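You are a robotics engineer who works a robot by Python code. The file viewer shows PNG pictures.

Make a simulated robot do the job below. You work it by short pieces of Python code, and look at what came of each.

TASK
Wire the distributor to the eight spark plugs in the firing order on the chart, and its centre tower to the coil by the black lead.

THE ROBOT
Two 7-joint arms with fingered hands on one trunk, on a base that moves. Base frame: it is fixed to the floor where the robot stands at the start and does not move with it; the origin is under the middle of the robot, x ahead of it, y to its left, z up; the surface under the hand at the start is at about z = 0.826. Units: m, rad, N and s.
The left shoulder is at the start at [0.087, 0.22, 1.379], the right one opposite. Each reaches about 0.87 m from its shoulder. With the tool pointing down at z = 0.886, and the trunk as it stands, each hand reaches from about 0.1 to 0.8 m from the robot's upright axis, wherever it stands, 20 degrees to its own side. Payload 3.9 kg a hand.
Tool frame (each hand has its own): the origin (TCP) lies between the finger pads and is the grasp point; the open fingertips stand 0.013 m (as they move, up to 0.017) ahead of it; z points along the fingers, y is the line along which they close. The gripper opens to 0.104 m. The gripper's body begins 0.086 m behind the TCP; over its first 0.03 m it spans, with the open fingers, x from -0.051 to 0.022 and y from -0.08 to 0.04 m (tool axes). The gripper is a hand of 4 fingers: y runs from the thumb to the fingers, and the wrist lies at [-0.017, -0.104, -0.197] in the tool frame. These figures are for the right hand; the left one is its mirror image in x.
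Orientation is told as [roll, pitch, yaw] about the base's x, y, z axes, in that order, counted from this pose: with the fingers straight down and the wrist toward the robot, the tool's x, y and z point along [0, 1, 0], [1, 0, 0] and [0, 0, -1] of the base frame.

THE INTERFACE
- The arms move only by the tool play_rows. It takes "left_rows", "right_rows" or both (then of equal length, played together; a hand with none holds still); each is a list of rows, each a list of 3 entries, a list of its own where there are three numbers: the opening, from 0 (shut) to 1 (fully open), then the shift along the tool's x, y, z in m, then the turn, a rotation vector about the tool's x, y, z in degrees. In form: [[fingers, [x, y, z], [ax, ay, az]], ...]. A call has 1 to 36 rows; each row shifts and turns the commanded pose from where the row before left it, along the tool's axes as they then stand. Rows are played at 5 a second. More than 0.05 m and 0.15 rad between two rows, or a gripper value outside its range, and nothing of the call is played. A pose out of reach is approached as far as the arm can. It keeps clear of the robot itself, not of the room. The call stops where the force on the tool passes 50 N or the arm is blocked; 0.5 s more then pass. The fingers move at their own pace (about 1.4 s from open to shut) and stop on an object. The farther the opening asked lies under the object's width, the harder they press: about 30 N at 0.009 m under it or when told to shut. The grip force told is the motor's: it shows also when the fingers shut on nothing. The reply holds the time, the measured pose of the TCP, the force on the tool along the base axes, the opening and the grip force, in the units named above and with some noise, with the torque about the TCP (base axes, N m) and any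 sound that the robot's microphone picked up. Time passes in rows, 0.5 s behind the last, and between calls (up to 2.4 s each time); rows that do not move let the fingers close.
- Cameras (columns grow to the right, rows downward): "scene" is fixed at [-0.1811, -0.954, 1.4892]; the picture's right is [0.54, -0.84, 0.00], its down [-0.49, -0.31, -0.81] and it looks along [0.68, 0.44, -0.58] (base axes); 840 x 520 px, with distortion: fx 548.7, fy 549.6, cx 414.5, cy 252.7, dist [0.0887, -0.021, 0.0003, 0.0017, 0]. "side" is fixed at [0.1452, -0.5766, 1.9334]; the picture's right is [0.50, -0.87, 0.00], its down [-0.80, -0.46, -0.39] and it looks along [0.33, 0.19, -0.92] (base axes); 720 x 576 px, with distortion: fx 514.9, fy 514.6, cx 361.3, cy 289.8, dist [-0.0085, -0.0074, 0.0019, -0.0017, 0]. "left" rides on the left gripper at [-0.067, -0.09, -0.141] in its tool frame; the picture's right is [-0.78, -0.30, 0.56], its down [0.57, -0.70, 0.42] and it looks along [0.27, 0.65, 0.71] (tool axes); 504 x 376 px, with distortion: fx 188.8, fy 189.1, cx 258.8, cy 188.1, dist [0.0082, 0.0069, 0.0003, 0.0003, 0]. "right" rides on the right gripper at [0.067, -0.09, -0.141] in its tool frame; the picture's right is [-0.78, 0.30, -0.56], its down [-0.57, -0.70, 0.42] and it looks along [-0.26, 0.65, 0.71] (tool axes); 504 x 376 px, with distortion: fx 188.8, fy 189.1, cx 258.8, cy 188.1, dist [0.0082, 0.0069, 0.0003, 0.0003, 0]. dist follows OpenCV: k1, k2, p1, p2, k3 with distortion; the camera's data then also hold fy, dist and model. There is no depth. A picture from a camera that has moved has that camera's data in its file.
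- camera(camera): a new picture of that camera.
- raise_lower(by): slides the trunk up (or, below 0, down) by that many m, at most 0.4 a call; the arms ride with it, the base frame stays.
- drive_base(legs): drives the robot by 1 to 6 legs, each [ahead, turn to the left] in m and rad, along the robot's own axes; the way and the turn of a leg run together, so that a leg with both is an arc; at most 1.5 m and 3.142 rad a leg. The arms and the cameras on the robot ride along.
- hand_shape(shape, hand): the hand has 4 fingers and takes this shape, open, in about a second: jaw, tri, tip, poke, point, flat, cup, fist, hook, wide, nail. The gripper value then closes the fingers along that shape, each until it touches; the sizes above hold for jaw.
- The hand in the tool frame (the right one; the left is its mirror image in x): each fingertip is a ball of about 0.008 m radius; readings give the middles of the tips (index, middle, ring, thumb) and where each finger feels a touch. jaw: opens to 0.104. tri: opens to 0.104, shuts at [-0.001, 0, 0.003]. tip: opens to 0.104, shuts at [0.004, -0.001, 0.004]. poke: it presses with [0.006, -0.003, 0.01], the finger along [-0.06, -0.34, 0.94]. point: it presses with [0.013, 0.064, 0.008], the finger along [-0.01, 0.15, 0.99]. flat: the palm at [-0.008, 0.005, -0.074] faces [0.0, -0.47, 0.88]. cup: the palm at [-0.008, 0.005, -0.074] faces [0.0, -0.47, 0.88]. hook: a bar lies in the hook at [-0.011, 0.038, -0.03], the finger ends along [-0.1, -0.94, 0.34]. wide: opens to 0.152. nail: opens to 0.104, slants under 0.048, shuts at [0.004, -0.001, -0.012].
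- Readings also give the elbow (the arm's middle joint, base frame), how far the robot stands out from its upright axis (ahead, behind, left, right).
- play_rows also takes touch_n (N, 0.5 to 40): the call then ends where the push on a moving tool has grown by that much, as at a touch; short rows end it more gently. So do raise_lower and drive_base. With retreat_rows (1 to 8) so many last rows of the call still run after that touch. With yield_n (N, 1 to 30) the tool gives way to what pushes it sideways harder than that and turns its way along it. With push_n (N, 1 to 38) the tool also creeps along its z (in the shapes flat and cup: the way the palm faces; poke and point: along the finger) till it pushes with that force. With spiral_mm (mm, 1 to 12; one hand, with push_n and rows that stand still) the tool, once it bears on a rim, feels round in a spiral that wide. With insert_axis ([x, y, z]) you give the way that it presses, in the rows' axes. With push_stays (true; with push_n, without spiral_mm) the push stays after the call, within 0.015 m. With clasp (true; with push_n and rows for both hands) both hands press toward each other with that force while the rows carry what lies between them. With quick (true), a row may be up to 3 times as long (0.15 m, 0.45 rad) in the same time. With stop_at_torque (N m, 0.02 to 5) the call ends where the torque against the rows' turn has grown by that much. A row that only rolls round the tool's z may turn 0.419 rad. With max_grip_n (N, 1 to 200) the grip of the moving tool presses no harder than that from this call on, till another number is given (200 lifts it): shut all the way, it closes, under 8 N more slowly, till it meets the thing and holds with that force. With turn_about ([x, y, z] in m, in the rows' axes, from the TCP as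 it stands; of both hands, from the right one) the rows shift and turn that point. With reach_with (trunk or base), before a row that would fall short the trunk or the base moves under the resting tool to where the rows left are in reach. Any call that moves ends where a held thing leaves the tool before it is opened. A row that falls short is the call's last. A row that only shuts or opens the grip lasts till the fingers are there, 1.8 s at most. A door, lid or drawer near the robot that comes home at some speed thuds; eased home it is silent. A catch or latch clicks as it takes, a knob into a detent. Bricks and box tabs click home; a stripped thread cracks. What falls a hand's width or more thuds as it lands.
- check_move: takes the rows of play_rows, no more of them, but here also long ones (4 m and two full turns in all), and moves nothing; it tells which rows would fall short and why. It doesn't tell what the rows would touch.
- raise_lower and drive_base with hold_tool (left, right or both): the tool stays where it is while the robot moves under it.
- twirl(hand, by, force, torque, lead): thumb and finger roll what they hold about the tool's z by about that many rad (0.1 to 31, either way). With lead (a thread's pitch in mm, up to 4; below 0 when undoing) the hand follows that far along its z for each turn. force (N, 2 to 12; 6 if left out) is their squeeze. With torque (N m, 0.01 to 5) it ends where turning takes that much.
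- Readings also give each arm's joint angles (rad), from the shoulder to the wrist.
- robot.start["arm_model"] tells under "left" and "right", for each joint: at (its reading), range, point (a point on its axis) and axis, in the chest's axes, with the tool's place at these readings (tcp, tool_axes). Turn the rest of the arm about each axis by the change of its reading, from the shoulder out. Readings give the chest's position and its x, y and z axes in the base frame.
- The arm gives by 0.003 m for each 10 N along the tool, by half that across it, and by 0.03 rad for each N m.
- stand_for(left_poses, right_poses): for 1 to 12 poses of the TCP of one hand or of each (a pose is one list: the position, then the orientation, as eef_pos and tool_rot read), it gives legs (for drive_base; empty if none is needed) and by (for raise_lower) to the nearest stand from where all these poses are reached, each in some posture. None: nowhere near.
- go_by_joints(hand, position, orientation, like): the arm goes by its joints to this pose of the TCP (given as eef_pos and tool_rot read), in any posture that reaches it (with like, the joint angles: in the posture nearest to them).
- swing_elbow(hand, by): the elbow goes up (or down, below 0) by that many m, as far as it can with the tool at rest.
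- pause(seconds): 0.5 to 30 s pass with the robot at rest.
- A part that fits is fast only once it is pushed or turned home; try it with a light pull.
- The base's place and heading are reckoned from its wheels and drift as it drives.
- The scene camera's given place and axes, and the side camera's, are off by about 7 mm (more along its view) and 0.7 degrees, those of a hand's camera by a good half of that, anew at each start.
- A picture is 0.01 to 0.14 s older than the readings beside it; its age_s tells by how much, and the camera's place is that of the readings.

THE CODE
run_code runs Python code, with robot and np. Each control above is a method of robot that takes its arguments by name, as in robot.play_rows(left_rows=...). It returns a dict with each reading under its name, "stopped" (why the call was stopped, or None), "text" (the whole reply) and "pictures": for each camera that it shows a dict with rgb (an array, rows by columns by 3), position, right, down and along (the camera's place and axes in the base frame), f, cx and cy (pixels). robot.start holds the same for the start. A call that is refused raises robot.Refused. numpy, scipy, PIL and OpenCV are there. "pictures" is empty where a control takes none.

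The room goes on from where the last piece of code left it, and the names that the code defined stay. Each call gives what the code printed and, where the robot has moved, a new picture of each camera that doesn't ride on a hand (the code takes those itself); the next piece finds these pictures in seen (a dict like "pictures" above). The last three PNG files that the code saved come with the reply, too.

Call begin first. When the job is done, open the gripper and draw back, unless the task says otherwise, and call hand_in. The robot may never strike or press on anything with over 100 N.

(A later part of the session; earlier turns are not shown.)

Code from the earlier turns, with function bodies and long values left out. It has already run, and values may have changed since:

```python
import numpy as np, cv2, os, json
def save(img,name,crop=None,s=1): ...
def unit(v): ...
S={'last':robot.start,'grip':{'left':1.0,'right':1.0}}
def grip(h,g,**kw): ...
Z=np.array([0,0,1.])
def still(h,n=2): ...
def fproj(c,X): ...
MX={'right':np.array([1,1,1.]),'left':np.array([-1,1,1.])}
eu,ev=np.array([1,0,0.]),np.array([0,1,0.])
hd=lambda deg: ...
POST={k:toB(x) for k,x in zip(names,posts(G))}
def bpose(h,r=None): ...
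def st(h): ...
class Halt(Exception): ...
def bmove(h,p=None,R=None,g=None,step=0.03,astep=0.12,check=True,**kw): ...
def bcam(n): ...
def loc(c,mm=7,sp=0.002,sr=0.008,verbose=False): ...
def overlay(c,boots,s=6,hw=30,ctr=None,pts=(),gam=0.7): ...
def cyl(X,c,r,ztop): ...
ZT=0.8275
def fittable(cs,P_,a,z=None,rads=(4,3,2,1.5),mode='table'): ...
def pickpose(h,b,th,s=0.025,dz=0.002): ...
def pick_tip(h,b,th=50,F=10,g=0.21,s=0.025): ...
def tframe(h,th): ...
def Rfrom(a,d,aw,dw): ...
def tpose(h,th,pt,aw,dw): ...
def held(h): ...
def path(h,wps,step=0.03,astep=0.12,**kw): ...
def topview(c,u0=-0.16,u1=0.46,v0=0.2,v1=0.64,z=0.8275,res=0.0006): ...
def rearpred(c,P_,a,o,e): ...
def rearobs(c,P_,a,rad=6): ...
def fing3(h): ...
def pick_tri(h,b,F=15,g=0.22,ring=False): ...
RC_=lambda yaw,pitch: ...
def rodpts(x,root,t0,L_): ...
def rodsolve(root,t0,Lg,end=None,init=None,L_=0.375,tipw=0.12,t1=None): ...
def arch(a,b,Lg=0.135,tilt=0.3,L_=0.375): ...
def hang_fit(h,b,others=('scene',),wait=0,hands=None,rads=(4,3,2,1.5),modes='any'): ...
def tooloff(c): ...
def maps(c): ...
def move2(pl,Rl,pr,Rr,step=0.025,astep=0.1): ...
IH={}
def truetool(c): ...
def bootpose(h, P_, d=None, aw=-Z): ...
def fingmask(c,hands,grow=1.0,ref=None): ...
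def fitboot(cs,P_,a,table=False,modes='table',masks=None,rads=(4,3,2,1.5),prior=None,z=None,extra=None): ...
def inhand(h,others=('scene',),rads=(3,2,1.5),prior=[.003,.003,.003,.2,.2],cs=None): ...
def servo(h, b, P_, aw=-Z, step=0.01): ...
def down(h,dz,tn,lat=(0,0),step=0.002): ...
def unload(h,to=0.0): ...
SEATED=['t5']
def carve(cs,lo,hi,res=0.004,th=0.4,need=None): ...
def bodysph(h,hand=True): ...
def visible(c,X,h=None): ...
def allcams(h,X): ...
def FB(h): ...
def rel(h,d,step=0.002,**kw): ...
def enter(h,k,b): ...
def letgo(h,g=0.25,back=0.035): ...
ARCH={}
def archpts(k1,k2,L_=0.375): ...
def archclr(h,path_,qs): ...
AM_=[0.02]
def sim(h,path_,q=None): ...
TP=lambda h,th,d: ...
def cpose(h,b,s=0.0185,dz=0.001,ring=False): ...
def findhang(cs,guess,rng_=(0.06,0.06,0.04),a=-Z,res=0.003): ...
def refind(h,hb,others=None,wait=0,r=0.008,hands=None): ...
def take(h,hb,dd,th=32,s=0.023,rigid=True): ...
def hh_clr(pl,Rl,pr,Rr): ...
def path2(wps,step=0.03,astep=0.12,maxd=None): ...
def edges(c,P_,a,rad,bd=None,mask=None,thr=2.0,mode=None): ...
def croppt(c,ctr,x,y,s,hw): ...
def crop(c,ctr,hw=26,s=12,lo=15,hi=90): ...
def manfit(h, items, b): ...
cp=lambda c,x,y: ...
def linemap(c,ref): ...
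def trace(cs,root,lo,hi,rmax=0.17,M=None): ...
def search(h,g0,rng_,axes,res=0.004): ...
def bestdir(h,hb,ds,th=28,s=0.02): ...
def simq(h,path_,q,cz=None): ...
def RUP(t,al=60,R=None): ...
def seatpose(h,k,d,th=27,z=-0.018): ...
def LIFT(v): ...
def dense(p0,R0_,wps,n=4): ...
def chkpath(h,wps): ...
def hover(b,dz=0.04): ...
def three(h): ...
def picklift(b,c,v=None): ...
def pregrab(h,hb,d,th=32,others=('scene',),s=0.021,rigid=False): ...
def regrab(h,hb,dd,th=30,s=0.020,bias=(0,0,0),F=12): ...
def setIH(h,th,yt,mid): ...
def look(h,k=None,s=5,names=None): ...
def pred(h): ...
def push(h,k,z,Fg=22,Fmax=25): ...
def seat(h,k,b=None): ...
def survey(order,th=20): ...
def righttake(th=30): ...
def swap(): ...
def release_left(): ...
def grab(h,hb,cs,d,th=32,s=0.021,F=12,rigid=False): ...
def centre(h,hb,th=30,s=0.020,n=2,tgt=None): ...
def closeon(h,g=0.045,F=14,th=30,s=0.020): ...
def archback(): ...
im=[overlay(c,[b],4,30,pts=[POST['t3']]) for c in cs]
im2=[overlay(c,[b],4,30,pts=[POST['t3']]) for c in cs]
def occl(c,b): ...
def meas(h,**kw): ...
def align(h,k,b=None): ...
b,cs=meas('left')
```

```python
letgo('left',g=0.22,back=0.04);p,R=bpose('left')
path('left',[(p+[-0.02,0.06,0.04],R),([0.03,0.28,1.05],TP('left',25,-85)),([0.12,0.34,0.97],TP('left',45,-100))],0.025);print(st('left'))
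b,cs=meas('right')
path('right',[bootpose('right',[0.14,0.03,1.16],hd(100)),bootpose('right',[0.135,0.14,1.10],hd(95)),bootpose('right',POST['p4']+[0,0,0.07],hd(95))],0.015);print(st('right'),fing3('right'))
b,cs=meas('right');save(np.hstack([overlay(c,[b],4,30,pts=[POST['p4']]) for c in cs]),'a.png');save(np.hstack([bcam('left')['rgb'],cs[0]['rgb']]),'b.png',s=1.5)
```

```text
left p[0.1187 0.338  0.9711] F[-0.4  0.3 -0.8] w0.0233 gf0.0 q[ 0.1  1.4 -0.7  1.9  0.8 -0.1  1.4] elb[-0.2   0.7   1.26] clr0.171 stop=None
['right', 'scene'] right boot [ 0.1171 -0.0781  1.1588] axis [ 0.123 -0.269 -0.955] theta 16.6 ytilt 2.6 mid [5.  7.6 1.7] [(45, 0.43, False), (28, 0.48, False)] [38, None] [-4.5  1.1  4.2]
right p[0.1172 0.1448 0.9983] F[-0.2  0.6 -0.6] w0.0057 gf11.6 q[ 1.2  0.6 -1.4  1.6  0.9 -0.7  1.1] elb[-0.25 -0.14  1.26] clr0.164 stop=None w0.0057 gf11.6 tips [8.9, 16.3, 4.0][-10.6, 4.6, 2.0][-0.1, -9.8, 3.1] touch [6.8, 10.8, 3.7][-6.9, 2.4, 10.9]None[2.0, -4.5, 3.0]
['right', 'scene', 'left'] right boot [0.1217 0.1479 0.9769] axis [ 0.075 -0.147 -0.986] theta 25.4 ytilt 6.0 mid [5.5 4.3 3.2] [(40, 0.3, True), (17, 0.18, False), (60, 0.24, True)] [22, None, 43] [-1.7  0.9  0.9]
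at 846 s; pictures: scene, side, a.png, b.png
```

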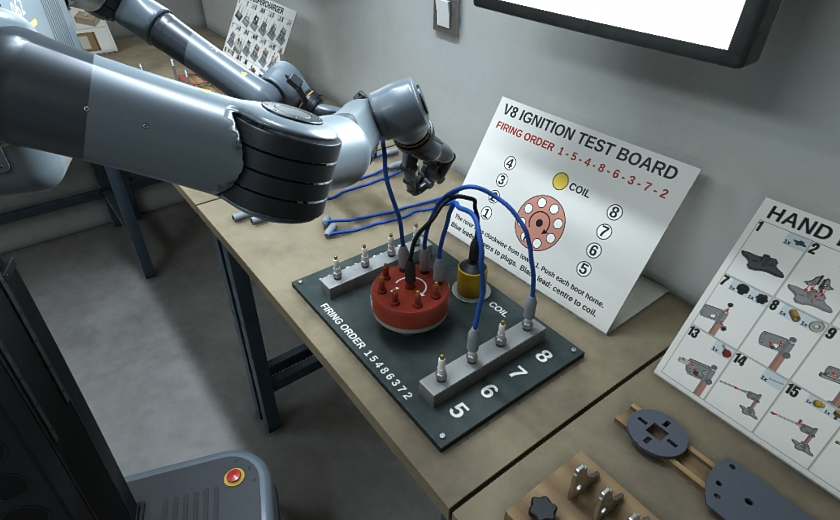

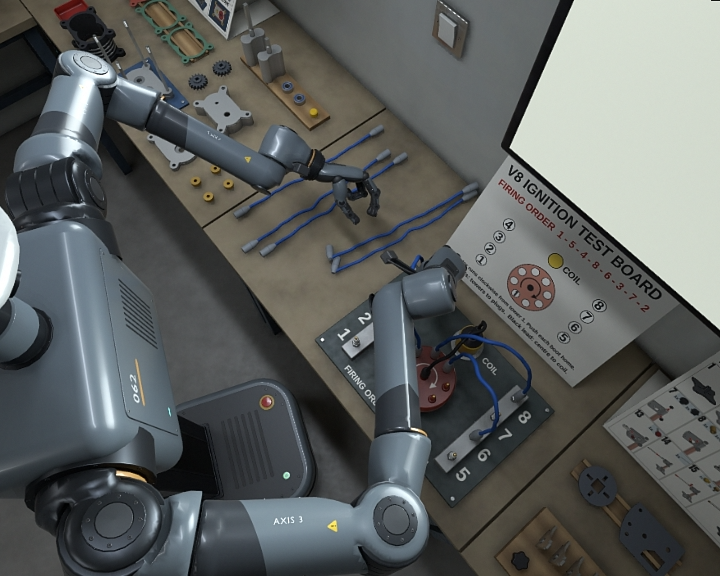

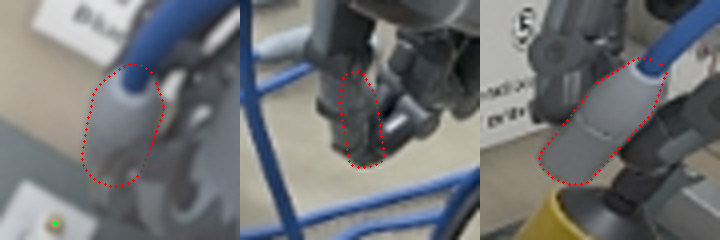

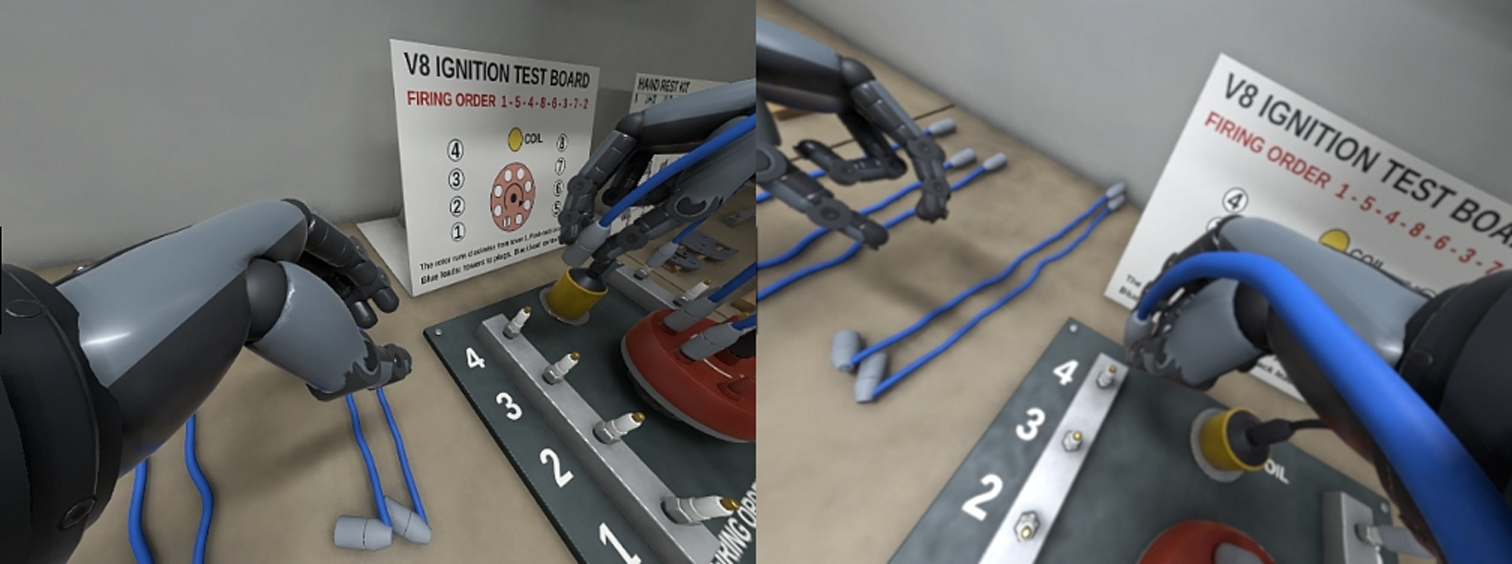

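```python
b=align('right','p4',b);print(fing3('right'));z=enter('right','p4',b);print(st('right'),fing3('right'))
b,cs=meas('right');save(np.hstack([overlay(c,[b],4,30,pts=[POST['p4']]) for c in cs]),'a.png')
```

```text
['right', 'scene', 'left'] right boot [0.1247 0.1503 0.918 ] axis [-0.013 -0.026 -1.   ] theta 26.7 ytilt 5.2 mid [6.6 4.2 1.4] [(40, 0.36, True), (14, 0.33, False), (55, 0.26, True)] [17, None, 42] [-1.9  0.9  1.1]
w0.0057 gf11.8 tips [8.9, 16.3, 4.0][-10.6, 4.6, 2.0][-0.1, -9.8, 3.1] touch [6.3, 10.6, 3.7][-7.3, 2.8, 10.1]None[1.9, -5.4, 3.0]
entered to -0.0098 [1.5 0.6 0.1] []
right p[0.1237 0.1434 0.9153] F[1.5 0.6 0.1] w0.0053 gf12.0 q[ 1.1  0.5 -1.5  1.3  1.1 -0.5  0.9] elb[-0.24 -0.11  1.23] clr0.074 stop=stopped in row 13 (right hand): the force on the tool changed by as much as was asked; the commanded pose now lies on the row's line, as far along as the tool got w0.0053 gf12.0 tips [8.9, 16.3, 4.0][-11.0, 3.4, 1.0][-0.1, -9.8, 3.1] touch [7.9, 11.2, 4.2]NoneNone[1.4, -5.0, 3.3]
['right', 'scene', 'left'] right boot [0.1245 0.1503 0.8968] axis [-0.023 -0.067 -0.997] theta 28.9 ytilt 4.3 mid [8.3 1.1 0.4] [(41, 0.4, True), (11, 0.15, False), (50, 0.26, True)] [14, None, 42] [ 1.   2.4 -1.4]
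at 853 s; pictures: scene, side, b.png, a.png
```

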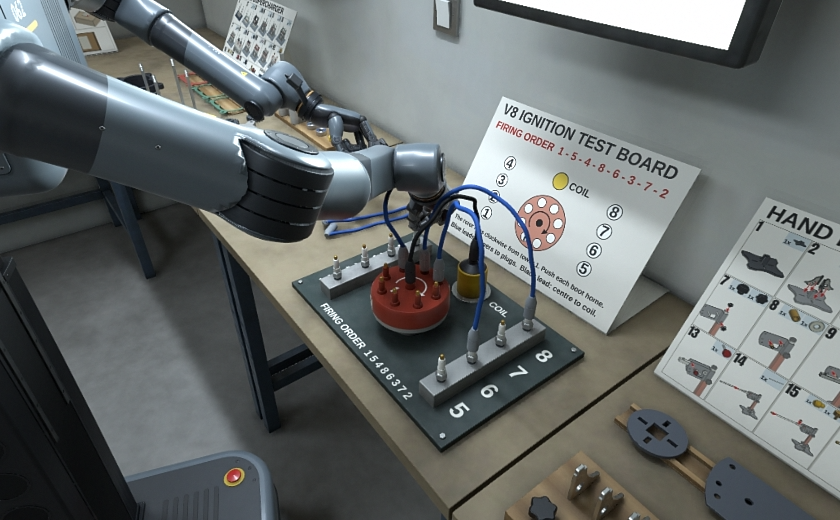

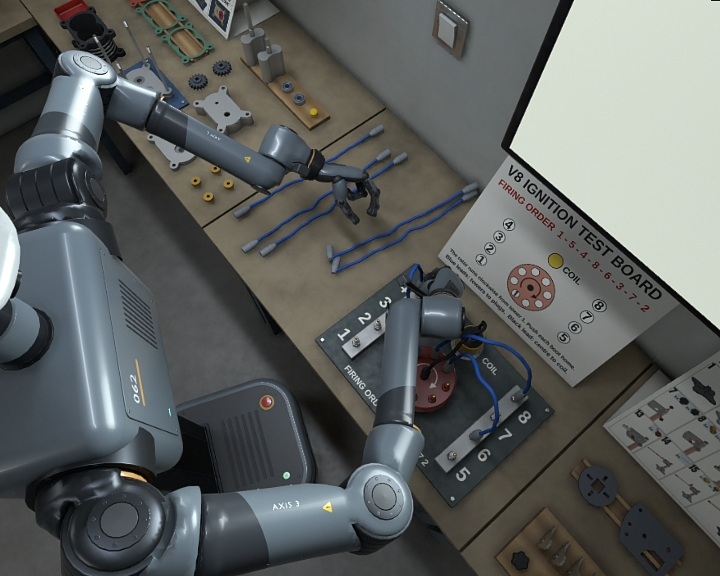

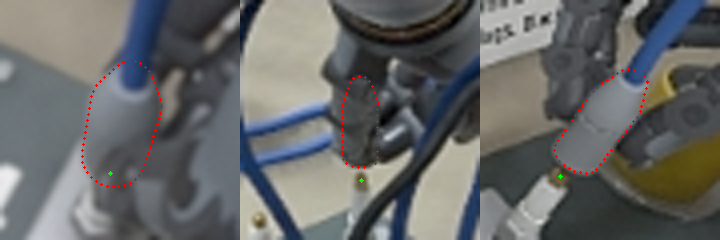

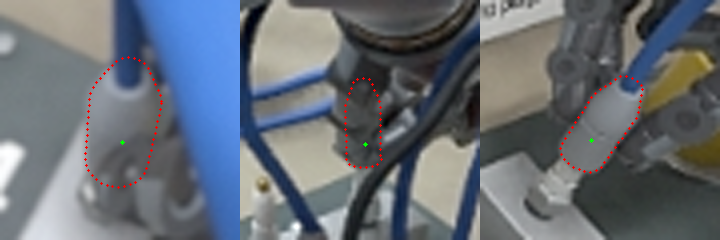

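```python
ok=push('right','p4',z,Fg=16,Fmax=22);save(np.hstack(S['im']),'a.png');print(ok,st('right'),fing3('right'))
```

```text
push z -0.0139 [-0.2 -0.2  6.3] []
 push z -0.0144 [-1.  -1.4 10.7] []
 push z -0.0163 [-2.8 -1.1 15.1] []
 push z -0.0219 [-1.2 -1.7 13.6] ['heard: snap']
 unload [-0.6 -0.6  0.6]
 pull [ 0.2  0.1 -4.1] rise 0.0012 unload [-0.6 -0.5  0.6]
True right p[0.124  0.1443 0.905 ] F[-0.6 -0.5  0.6] w0.0046 gf15.6 q[ 1.1  0.4 -1.5  1.3  1.1 -0.5  0.9] elb[-0.24 -0.11  1.22] clr0.063 stop=None w0.0046 gf15.6 tips [8.0, 15.2, 3.3][-10.6, 0.0, 0.2][-0.3, -10.0, 3.4] touch [6.7, 11.8, 3.4]NoneNone[1.8, -4.5, 2.2]
at 862 s; pictures: scene, side, a.png
```

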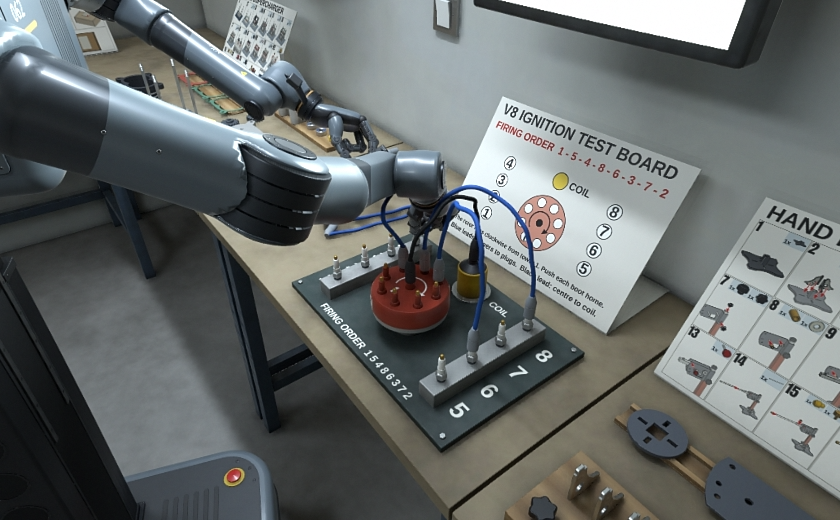

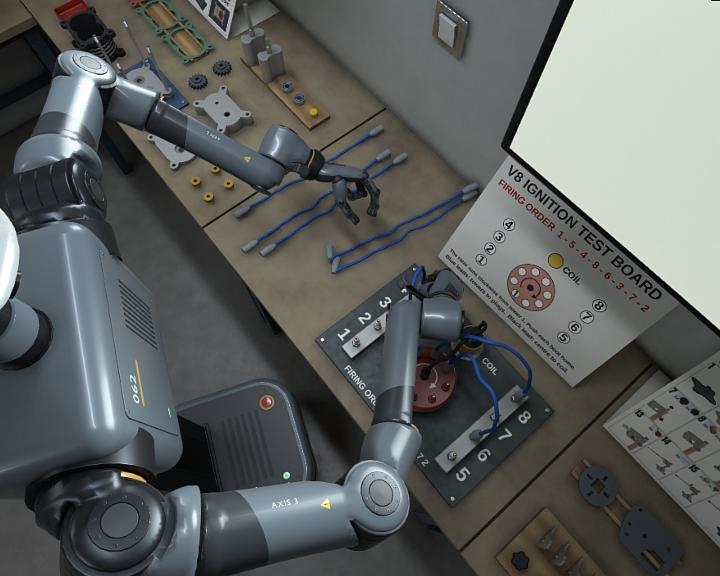

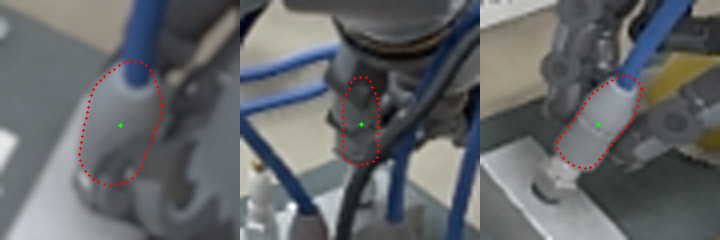

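```python
SEATED.append('p4');grip('right',0.3)
r,_=rel('right',[0.003,-0.014,0.035],0.006,touch_n=2.5);print(st('right'))
if not r['stopped']: r,_=rel('right',[0.01,0.0,0.09],0.01,touch_n=2.5);print(st('right'))
save(np.hstack([bcam('left')['rgb'],bcam('right')['rgb']]),'b.png',s=1.5)
```

```text
right p[0.1282 0.1295 0.9395] F[ 1.1  0.2 -0.1] w0.0301 gf0.1 q[ 1.1  0.5 -1.4  1.3  1.2 -0.6  0.8] elb[-0.25 -0.12  1.24] clr0.097 stop=None
right p[0.1357 0.1306 1.0296] F[-0.9 -1.   0.5] w0.0301 gf0.0 q[ 1.2  0.6 -1.4  1.5  1.3 -0.7  0.9] elb[-0.24 -0.15  1.28] clr0.129 stop=None
at 870 s; pictures: scene, side, b.png
```

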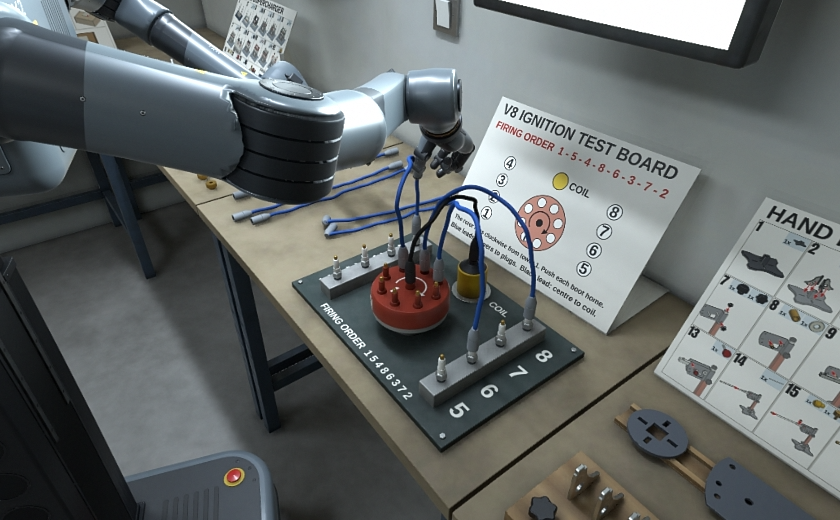

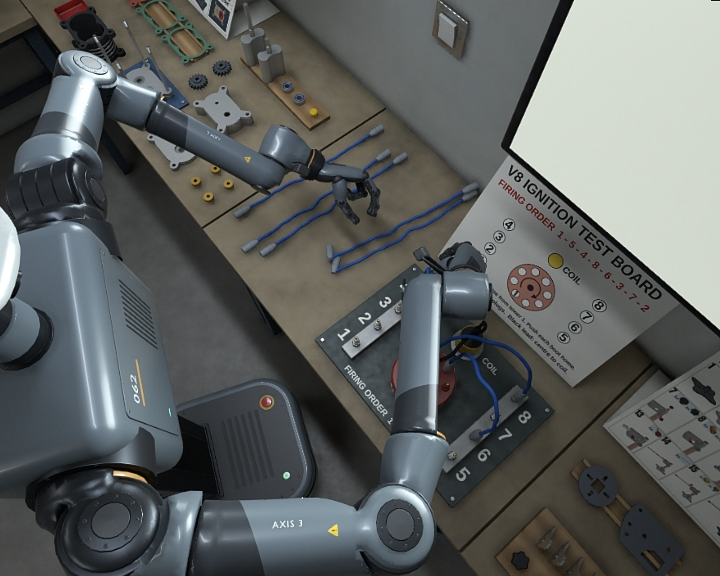

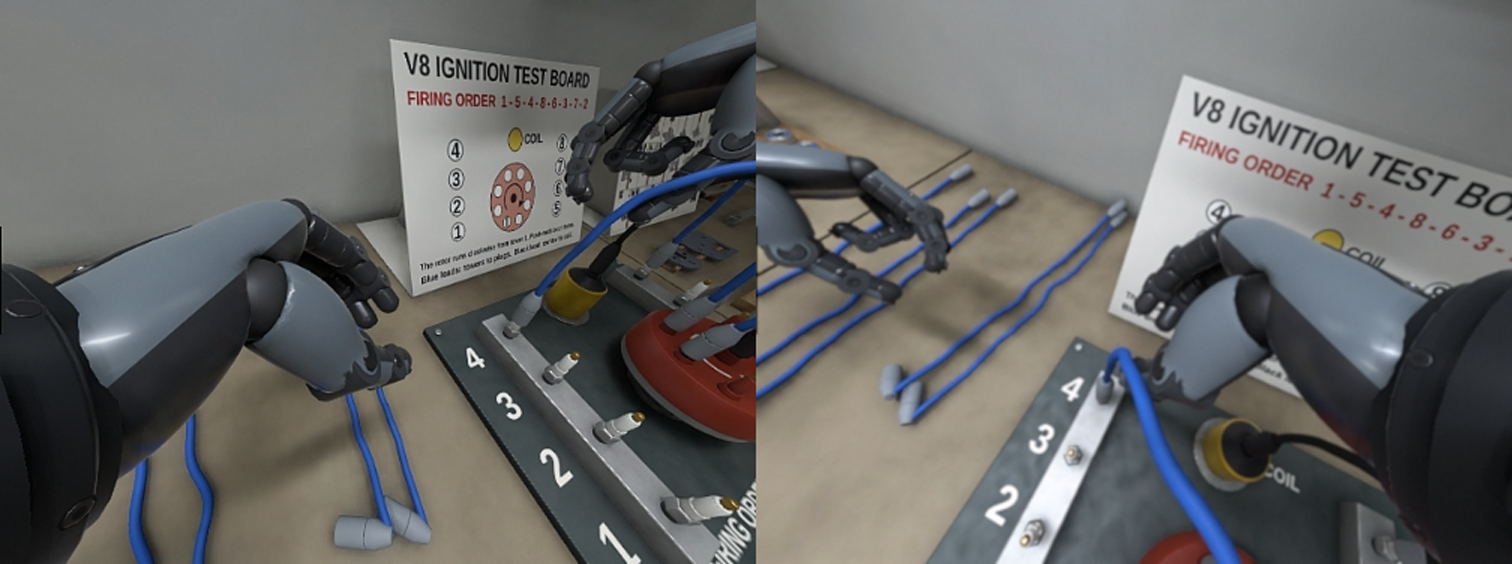

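```python
AM_[0]=-0.02
path('right',[([0.13,0.12,1.16],bpose('right')[1]),([0.06,0.12,1.24],TP('right',30,80))],0.025);grip('right',0.4);AM_[0]=0.0
cs=[bcam('scene'),loc(bcam('left')),loc(bcam('right')),bcam('side')]
G=carve(cs[:3],[-0.08,-0.18,0.96],[0.18,0.2,1.18],res=0.004)
ARCH['t3']=archpts('t3','p4')
im=np.full((500,1000,3),255,np.uint8)
def dot(X,col,r=1):
    for x in X:
        cv2.circle(im,(int(250-x[1]*1200),int(330-x[0]*1200)),r,col,-1);cv2.circle(im,(int(750-x[1]*1200),int(450-(x[2]-0.9)*1600)),r,col,-1)
dot(G,(0,0,255));dot(np.vstack(list(ARCH.values())),(255,0,0));dot(list(POST.values()),(0,160,0),3);save(im,'b.png')
b,c=hover((np.array([-0.085,0.4755,ZT]),-eu));print(st('left'));save(overlay(c,[b],6,45),'a.png')
```

```text
(array([-0.0853,  0.4754,  0.8275]), array([-0.9999,  0.0105,  0.    ])) [(58, 0.51, False)] 22 [ 0.0005 -0.0014 -0.0006  0.0009 -0.      0.0012]
left p[-0.0668  0.4778  0.8729] F[-0.5  0.6  0.3] w0.0233 gf0.1 q[-0.6  0.9  0.   2.1  1.4 -1.1 -1.2] elb[-0.36  0.7   1.18] clr0.129 stop=None
at 879 s; pictures: scene, side, b.png, a.png
```

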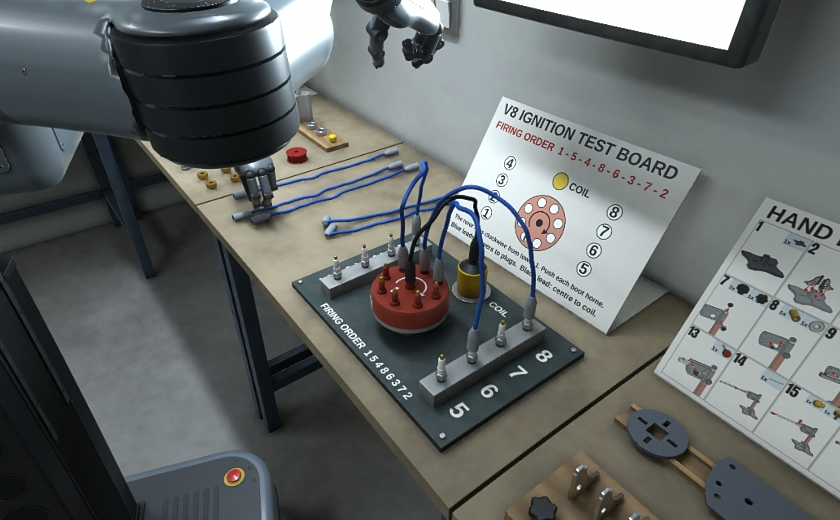

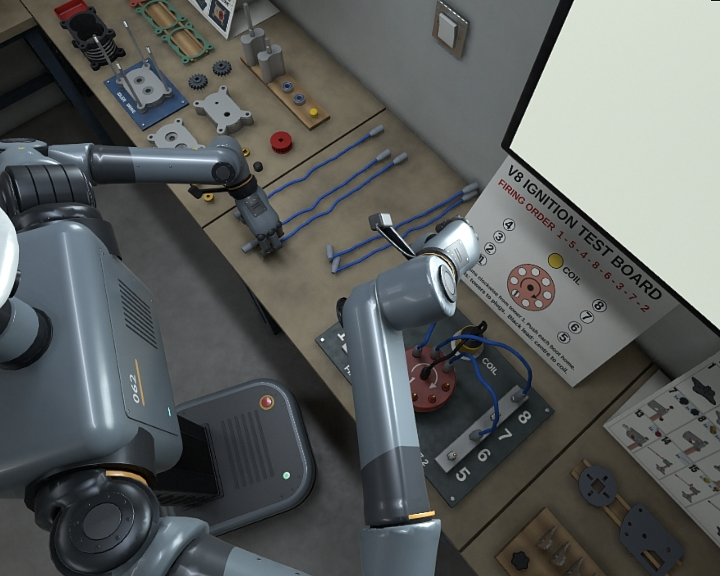

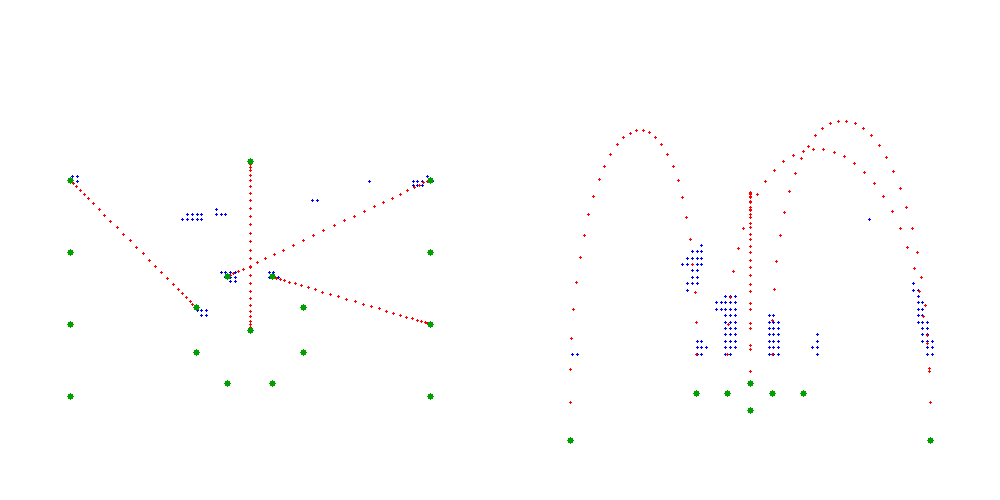

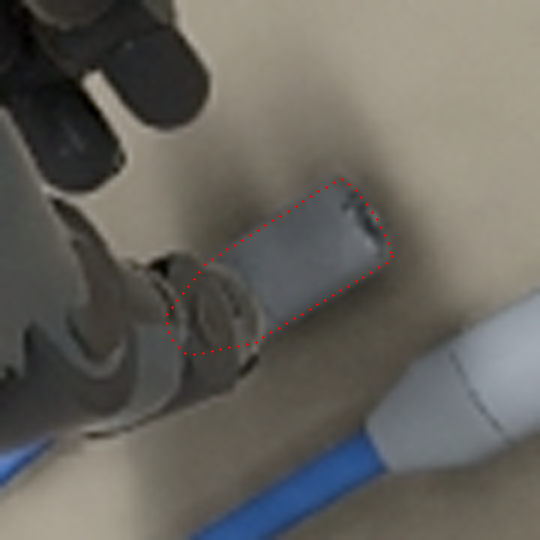

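```python
def sym(h):
    t=np.array(S['last'][h+'_fingertips']);return three(h) and abs(t[0,1]-t[1,1])<0.0035 and S['last'][h+'_finger_force']>9.5
def take2(h,hb,dd,th=28,s=0.0195,rigid=False):
    d=hd(dd);a=hb[1] if rigid else -Z;d=unit(d-(d@a)*a)
    hb,cs=pregrab(h,hb,d,th=th,s=s,rigid=rigid);im=[overlay(c,[hb],4,30) for c in cs[:2]]
    off=tooloff(cs[0])[0];p,R=tpose(h,th,hb[0]-s*hb[1]-off,hb[1] if rigid else -Z,d)
    bmove(h,p-0.01*d,R,step=0.015);bmove(h,p,R,g=0.27,step=0.005,check=False);still(h,1)
    hb,i2=centre(h,hb,th,s,n=3);im+=i2+closeon(h,th=th,s=s);save(np.hstack(im),'a.png');S['hb']=hb
    if not sym(h): raise Halt('lopsided grip')
def righttake():
    path('right',[([0.08,0.28,1.14],TP('right',30,80)),([0.085,0.28,1.02],TP('right',30,80))])
    hb=search('right',np.array([0.088,0.35,0.96]),(0.04,0.04,0.02),[-Z])
    take2('right',(hb[0],-Z),80);print(st('right'),fing3('left'))
picklift(b,c);righttake()
```

```text
off [-0.0013 -0.0003  0.    ]
STOPPED stopped in row 9 (left hand): the force on the tool changed by as much as was asked; the commanded pose now lies on the row's line, as far along as the tool got
left p[-0.0685  0.4759  0.833 ] F[ 0.4 -0.2  0.8] w0.0233 gf0.0 q[-0.5 w0.0233 gf0.0 tips [-8.5, 19.3, 3.0][10.8, 18.8, 2.8][0.2, -20.0, 3.4] touch NoneNoneNone[-3.8, -23.9, 12.9] [0.8301 0.8295]
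left p[-0.0683  0.4761  0.8329] F[-0.3 -1.4  0.4] w0.0126 gf12.9 q[-0. w0.0126 gf12.9 tips [-7.3, 15.4, 4.0][11.0, 14.5, 4.3][0.1, -13.6, 2.3] touch [-8.1, 9.0, 3.7][10.8, 8.9, 2.9]None[-0.1, -8.0, 4.2]
left p[-0.0683  0.4777  0.8517] F[0.5 0.4 0.1] w0.0126 gf13.5 q[-0.6   w0.0126 gf13.5 tips [-7.3, 15.4, 4.0][11.0, 14.5, 4.3][0.1, -13.6, 2.3] touch [-7.8, 8.6, 2.9][10.9, 8.1, 3.6]None[-0.5, -7.9, 4.0]
w0.0125 gf12.9 tips [-7.3, 15.4, 4.0][11.0, 14.5, 4.3][0.1, -13.6, 2.3] touch [-7.7, 8.3, 3.4][11.2, 9.4, 4.2]None[0.1, -7.8, 4.8]
left p[0.0516 0.3323 1.4016] F[-0.5 -0.1 -0.4] w0.0127 gf12.9 q[ 0.8  1.3 -0.1  1.5  2.5 -1.7  0.3] elb[-0.09  0.63  1.32] clr0.193 stop=None w0.0127 gf12.9 tips [-8.0, 13.8, 4.1][11.0, 14.5, 4.3][0.1, -13.6, 2.3] touch [-7.8, 9.6, 3.0][10.8, 9.3, 4.1]None[0.1, -7.6, 3.8]
(array([0.0927, 0.3529, 0.9608]), array([-0.0183,  0.0013, -0.9998])) 2.87 ['right', 'side'] [(56, 0.2, True), (29, 0.13, True)]
['right', 'side']['right', 'side']hang (array([0.0909, 0.3498, 0.9622]), array([-0.0197, -0.0086, -0.9998])) 3.11 [(65, 0.23, True), (22, 0.15, True)] moved 0.0005 1 nlm 22
centre [-2.4  0.3  2.3] [(39, 0.18, True)]
centre [-1.3  1.3  2. ] [(41, 0.27, True)]
centre [-0.1 -1.2  4.4] [(40, 0.25, True)]
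w0.012 gf9.7 tips [8.2, 13.2, 3.3][-11.2, 12.0, 3.9][0.0, -14.2, 1.9] touch [6.6, 8.4, 3.4][-7.7, 7.4, 5.4]None[0.6, -7.7, 3.1]
['right'] right boot [0.0883 0.3494 0.9608] axis [-0.064  0.032 -0.997] theta 26.8 ytilt -4.2 mid [-0.2  0.3  4.4] [(30, 0.23, True)] [19] [0.2 1.5 0.4]
right p[0.0882 0.3484 0.9865] F[-0.1 -0.9 -0.2] w0.012 gf9.7 q[ 1.1  0.2 -1.6  1.5  0.4 -0.9  2. ] elb[-0.22 -0.03  1.22] clr0.161 stop=None w0.0112 gf12.9 tips [-7.6, 14.2, 3.7][10.7, 15.7, 4.1][-0.1, -12.9, 2.6] touch [-7.9, 10.0, 2.9][10.6, 9.3, 4.5]None[0.7, -8.3, 4.0]
at 908 s; pictures: scene, side, a.png
```

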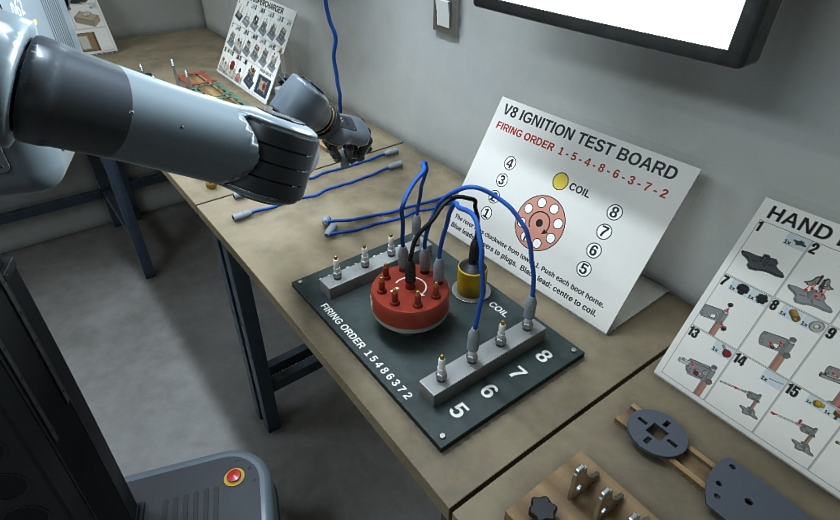

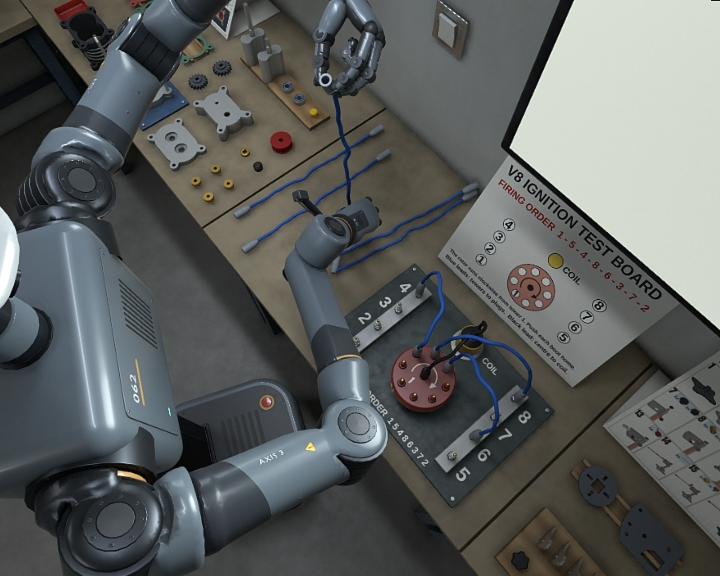

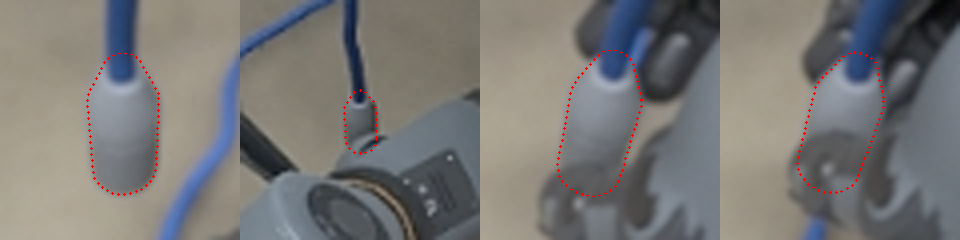

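```python
swap()
if not three('right'): raise Halt('right grip')
hb=release_left();take2('left',(hb[0],-Z),-110);print(st('left'),fing3('right'))
```

```text
w0.0119 gf13.3 tips [-7.6, 14.2, 3.7][10.7, 15.7, 4.1][-0.4, -13.1, 2.4] touch [-8.2, 9.0, 4.0][11.2, 8.4, 4.5]None[0.3, -8.0, 3.6]
w0.0116 gf13.8 tips [8.2, 13.2, 3.3][-10.4, 12.0, 3.7][-0.3, -12.0, 2.7] touch [6.5, 8.5, 2.3][-8.4, 6.7, 5.9]None[-0.2, -8.7, 2.9]
w0.0125 gf13.1 tips [-7.6, 14.2, 3.7][10.7, 15.7, 4.1][1.2, -14.3, 2.4] touch [-8.0, 8.8, 3.3][10.7, 9.4, 5.7]None[-0.7, -8.2, 4.3]
w0.0115 gf14.0 tips [8.0, 13.9, 3.5][-11.4, 10.8, 3.3][1.4, -12.7, 1.0] touch [5.8, 8.7, 3.4][-8.3, 6.3, 4.9]None[1.3, -7.0, 2.3]
['right', 'side'] right boot [0.0885 0.2999 1.4142] axis [ 0.369 -0.109  0.923] theta 22.5 ytilt -4.6 mid [0.8 2.2 2.9] [(36, 0.48, True), (46, 0.28, True)] [0, None] [-0.8  0.1  0.8]
[]
left p[0.0595 0.4301 1.0301] F[-1.   0.5 -0.9] w0.0409 gf0.1 q[-0.9  1.7  0.3  2.2  1.2 -0.2  0.9] elb[-0.26  0.73  1.37] clr0.259 stop=None w0.0111 gf13.8 tips [8.0, 13.9, 3.5][-11.1, 11.1, 3.1][1.1, -12.4, 1.7] touch [5.8, 9.6, 2.3][-7.7, 6.4, 4.2]None[1.4, -6.6, 1.9]
(array([0.0415, 0.3058, 0.9623]), array([-0.0188, -0.0262, -0.9995])) 2.72 ['left', 'scene', 'side'] [(56, 0.36, True), (43, 0.18, True), (30, 0.07, True)]
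['left', 'scene', 'side']['left', 'scene', 'side']hang (array([0.0414, 0.304 , 0.9623]), array([-0.0213, -0.0109, -0.9997])) 2.71 [(67, 0.48, True), (43, 0.19, True), (30, 0.27, True)] moved 0.0005 1 nlm 37
centre [-2.8  0.3  2.3] [(38, 0.29, True), (43, 0.15, True)]
centre [0.1 2.3 4.1] [(46, 0.31, True), (43, 0.15, True)]
centre [-3.4  0.1  3. ] [(37, 0.21, True), (43, 0.12, True)]
w0.0118 gf14.2 tips [-7.1, 14.2, 4.7][11.2, 11.9, 4.6][0.1, -12.2, 1.9] touch [-5.9, 9.4, 2.1][7.0, 8.4, 7.0]None[0.0, -5.9, 0.4]
['left', 'scene'] left boot [0.0397 0.3031 0.9631] axis [-0.113 -0.049 -0.992] theta 23.1 ytilt -5.3 mid [-0.5  1.5  0.8] [(30, 0.08, True), (35, 0.16, True)] [46, None] [ 1.1 -0.3 -0.7]
left p[0.0402 0.3051 0.9847] F[0.  0.5 1. ] w0.0118 gf14.2 q[-0.2  1.2 -0.4  2.3  0.7 -0.6  1.1] elb[-0.24  0.71  1.22] clr0.217 stop=None w0.0113 gf14.1 tips [8.0, 13.9, 3.5][-11.1, 11.1, 3.1][-0.4, -13.5, 1.7] touch [4.7, 9.1, 3.4][-8.6, 7.1, 4.1]None[-0.2, -7.2, 2.3]
at 933 s; pictures: scene, side, b.png, a.png
```

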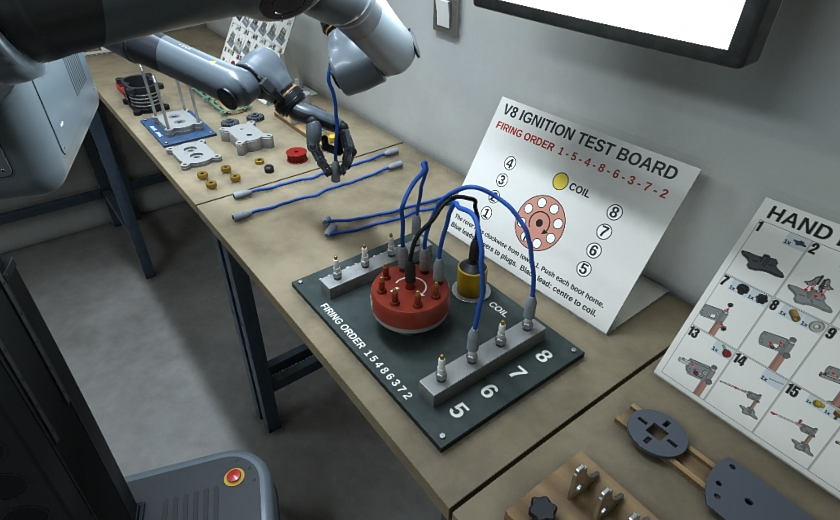

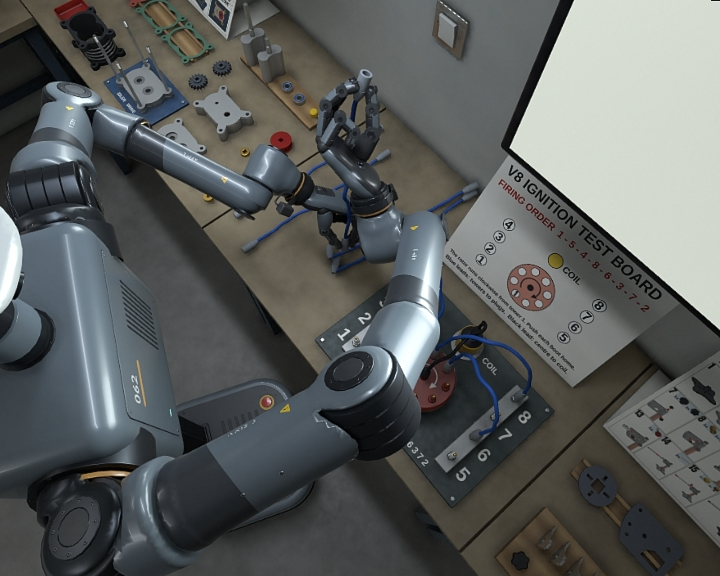

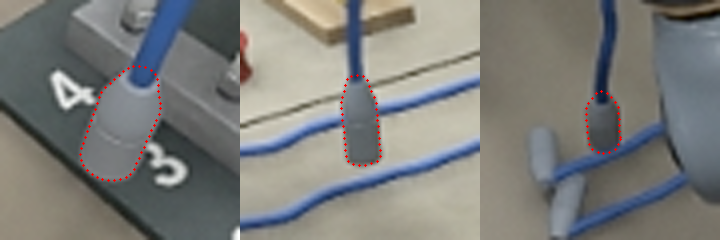

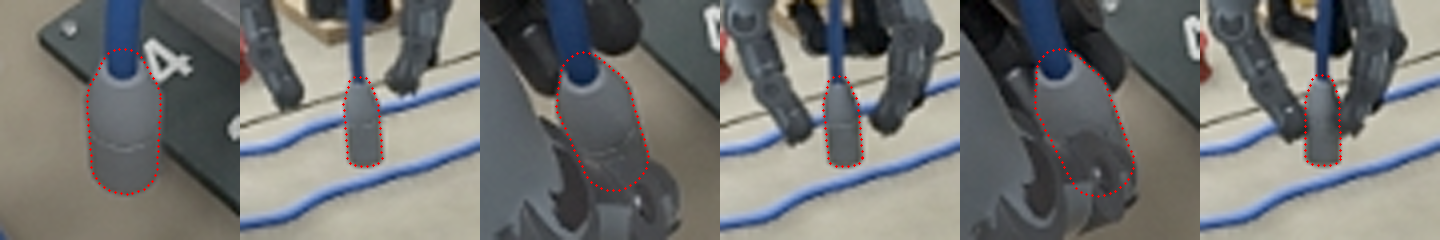

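```python
def centre(h,hb,th=30,s=0.020,n=2,tgt=None):
    tgt=np.array([-0.0015,0.001,0.0030]) if tgt is None else tgt;im=[]
    for i in range(n):
        cs=allcams(h,hb[0]-0.02*hb[1]);cs=[c for c in cs if c['name']!='side' or len(cs)<3]
        hb=fitboot(cs,*hb,modes='any',masks=[fingmask(c,[h],1,hb) for c in cs],rads=(5,3,2,1.5),prior=[.005,.005,.002,.06,.06] if len(cs)>1 else [.003,.003,.0008,.04,.04])
        pt,Rt=truetool(cs[0]);m=Rt.T@(hb[0]-s*hb[1]-pt);e=m-tgt*MX[h];print('centre',(m*MX[h]*1000).round(1),S['fit']);im=[overlay(c,[hb],4,30) for c in cs]
        if np.linalg.norm(e)<0.002: break
        p,R=bpose(h);bmove(h,p+R@e*0.7,R,step=0.005,check=False)
    return hb,im
archback()
AM_[0]=-0.02
pr,Rr_=bootpose('right',[0.02,-0.03,1.18],hd(65));pr2,Rr2=bootpose('right',[-0.015,-0.07,1.08],hd(52));pr3,Rr3=bootpose('right',POST['t6']+[-0.008,-0.008,0.028],hd(52))
pl,Rl=bootpose('left',[0.03,0.22,1.12],hd(-95));pl2,Rl2=bootpose('left',[0.01,0.16,1.11],hd(-90));pl3,Rl3=bootpose('left',[0.01,0.14,1.08],hd(-90))
path2([(pl,Rl,pr,Rr_),(pl2,Rl2,pr2,Rr2),(pl3,Rl3,pr3,Rr3)],step=0.02,maxd=0.3)
print(st('left'),fing3('left'));print(st('right'),fing3('right'))
b,cs=meas('right');save(np.hstack([overlay(c,[b],4,30,pts=[POST['t6']]) for c in cs]),'a.png');save(np.hstack([bcam('left')['rgb'],cs[0]['rgb']]),'b.png',s=1.5)
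```

```text
left p[0.0607 0.3331 1.0797] F[-0.9 -0.4  0.1] w0.0118 gf14.4 q[-0.1  1.5 -0.2  2.4  0.8 -0.9  1.3] elb[-0.21  0.72  1.3 ] clr0.283 stop=None w0.0118 gf14.4 tips [-7.1, 14.2, 4.7][11.0, 12.5, 3.3][0.1, -12.2, 1.9] touch [-5.8, 8.2, 2.3][6.9, 8.0, 7.3]None[0.1, -6.4, 0.7]
['left', 'scene', 'right'] left boot [0.0611 0.3341 1.0581] axis [-0.073  0.149 -0.986] theta 22.2 ytilt -5.8 mid [0.6 1.1 1.1] [(38, 0.16, True), (30, 0.24, True), (39, 0.23, True)] [41, None, 22] [ 0.9  1.4 -1.1]
right p[0.1104 0.1095 1.2106] F[-0.4 -0.3 -0.9] w0.0104 gf13.7 q[ 1.7  0.9 -1.5  1.9  1.2 -1.   1.3] elb[-0.26 -0.16  1.43] clr0.153 stop=None w0.0104 gf13.7 tips [8.0, 13.9, 3.5][-11.1, 11.1, 3.1][-0.4, -13.5, 1.7] touch [4.4, 10.0, 2.8][-7.8, 7.5, 5.8]None[-0.1, -6.4, 2.2]
['right', 'scene'] right boot [0.1107 0.1066 1.1843] axis [-0.091 -0.129 -0.987] theta 17.6 ytilt -4.5 mid [-1.   2.6  5.6] [(39, 0.24, True), (38, 0.21, True)] [22, None] [-0.8 -0.8  2.2]
left p[0.0109 0.1401 1.1023] F[-0.  -0.9 -0.2] w0.0126 gf13.8 q[ 0.3  0.5 -0.8  2.3 -0.1 -1.6  1.5] elb[-0.18  0.52  1.09] clr0.186 stop=None w0.0126 gf13.8 tips [-8.0, 12.8, 2.5][11.0, 12.5, 3.3][-0.1, -12.9, 1.6] touch [-6.4, 8.8, 2.3][7.1, 7.7, 7.1]None[-0.6, -6.8, 1.5]
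right p[ 0.01   -0.0504  0.9891] F[-0.3 -0.6 -0.8] w0.0111 gf14.3 q[ 1.1  1.2 -1.7  2.1  0.2 -1.   2.2] elb[-0.37 -0.24  1.31] clr0.144 stop=None w0.0111 gf14.3 tips [7.8, 12.3, 3.8][-11.0, 11.6, 3.7][-0.4, -13.5, 1.7] touch [5.1, 10.0, 2.6][-7.8, 7.3, 4.7]None[0.1, -7.0, 2.2]
['right', 'left'] right boot [ 0.011  -0.0492  0.9647] axis [-0.     0.063 -0.998] theta 14.8 ytilt -6.8 mid [-0.6  0.8  4. ] [(41, 0.21, True), (35, 0.13, True)] [31, 45] [-0.5  0.8  0.3]
at 945 s; pictures: scene, side, a.png, b.png
```

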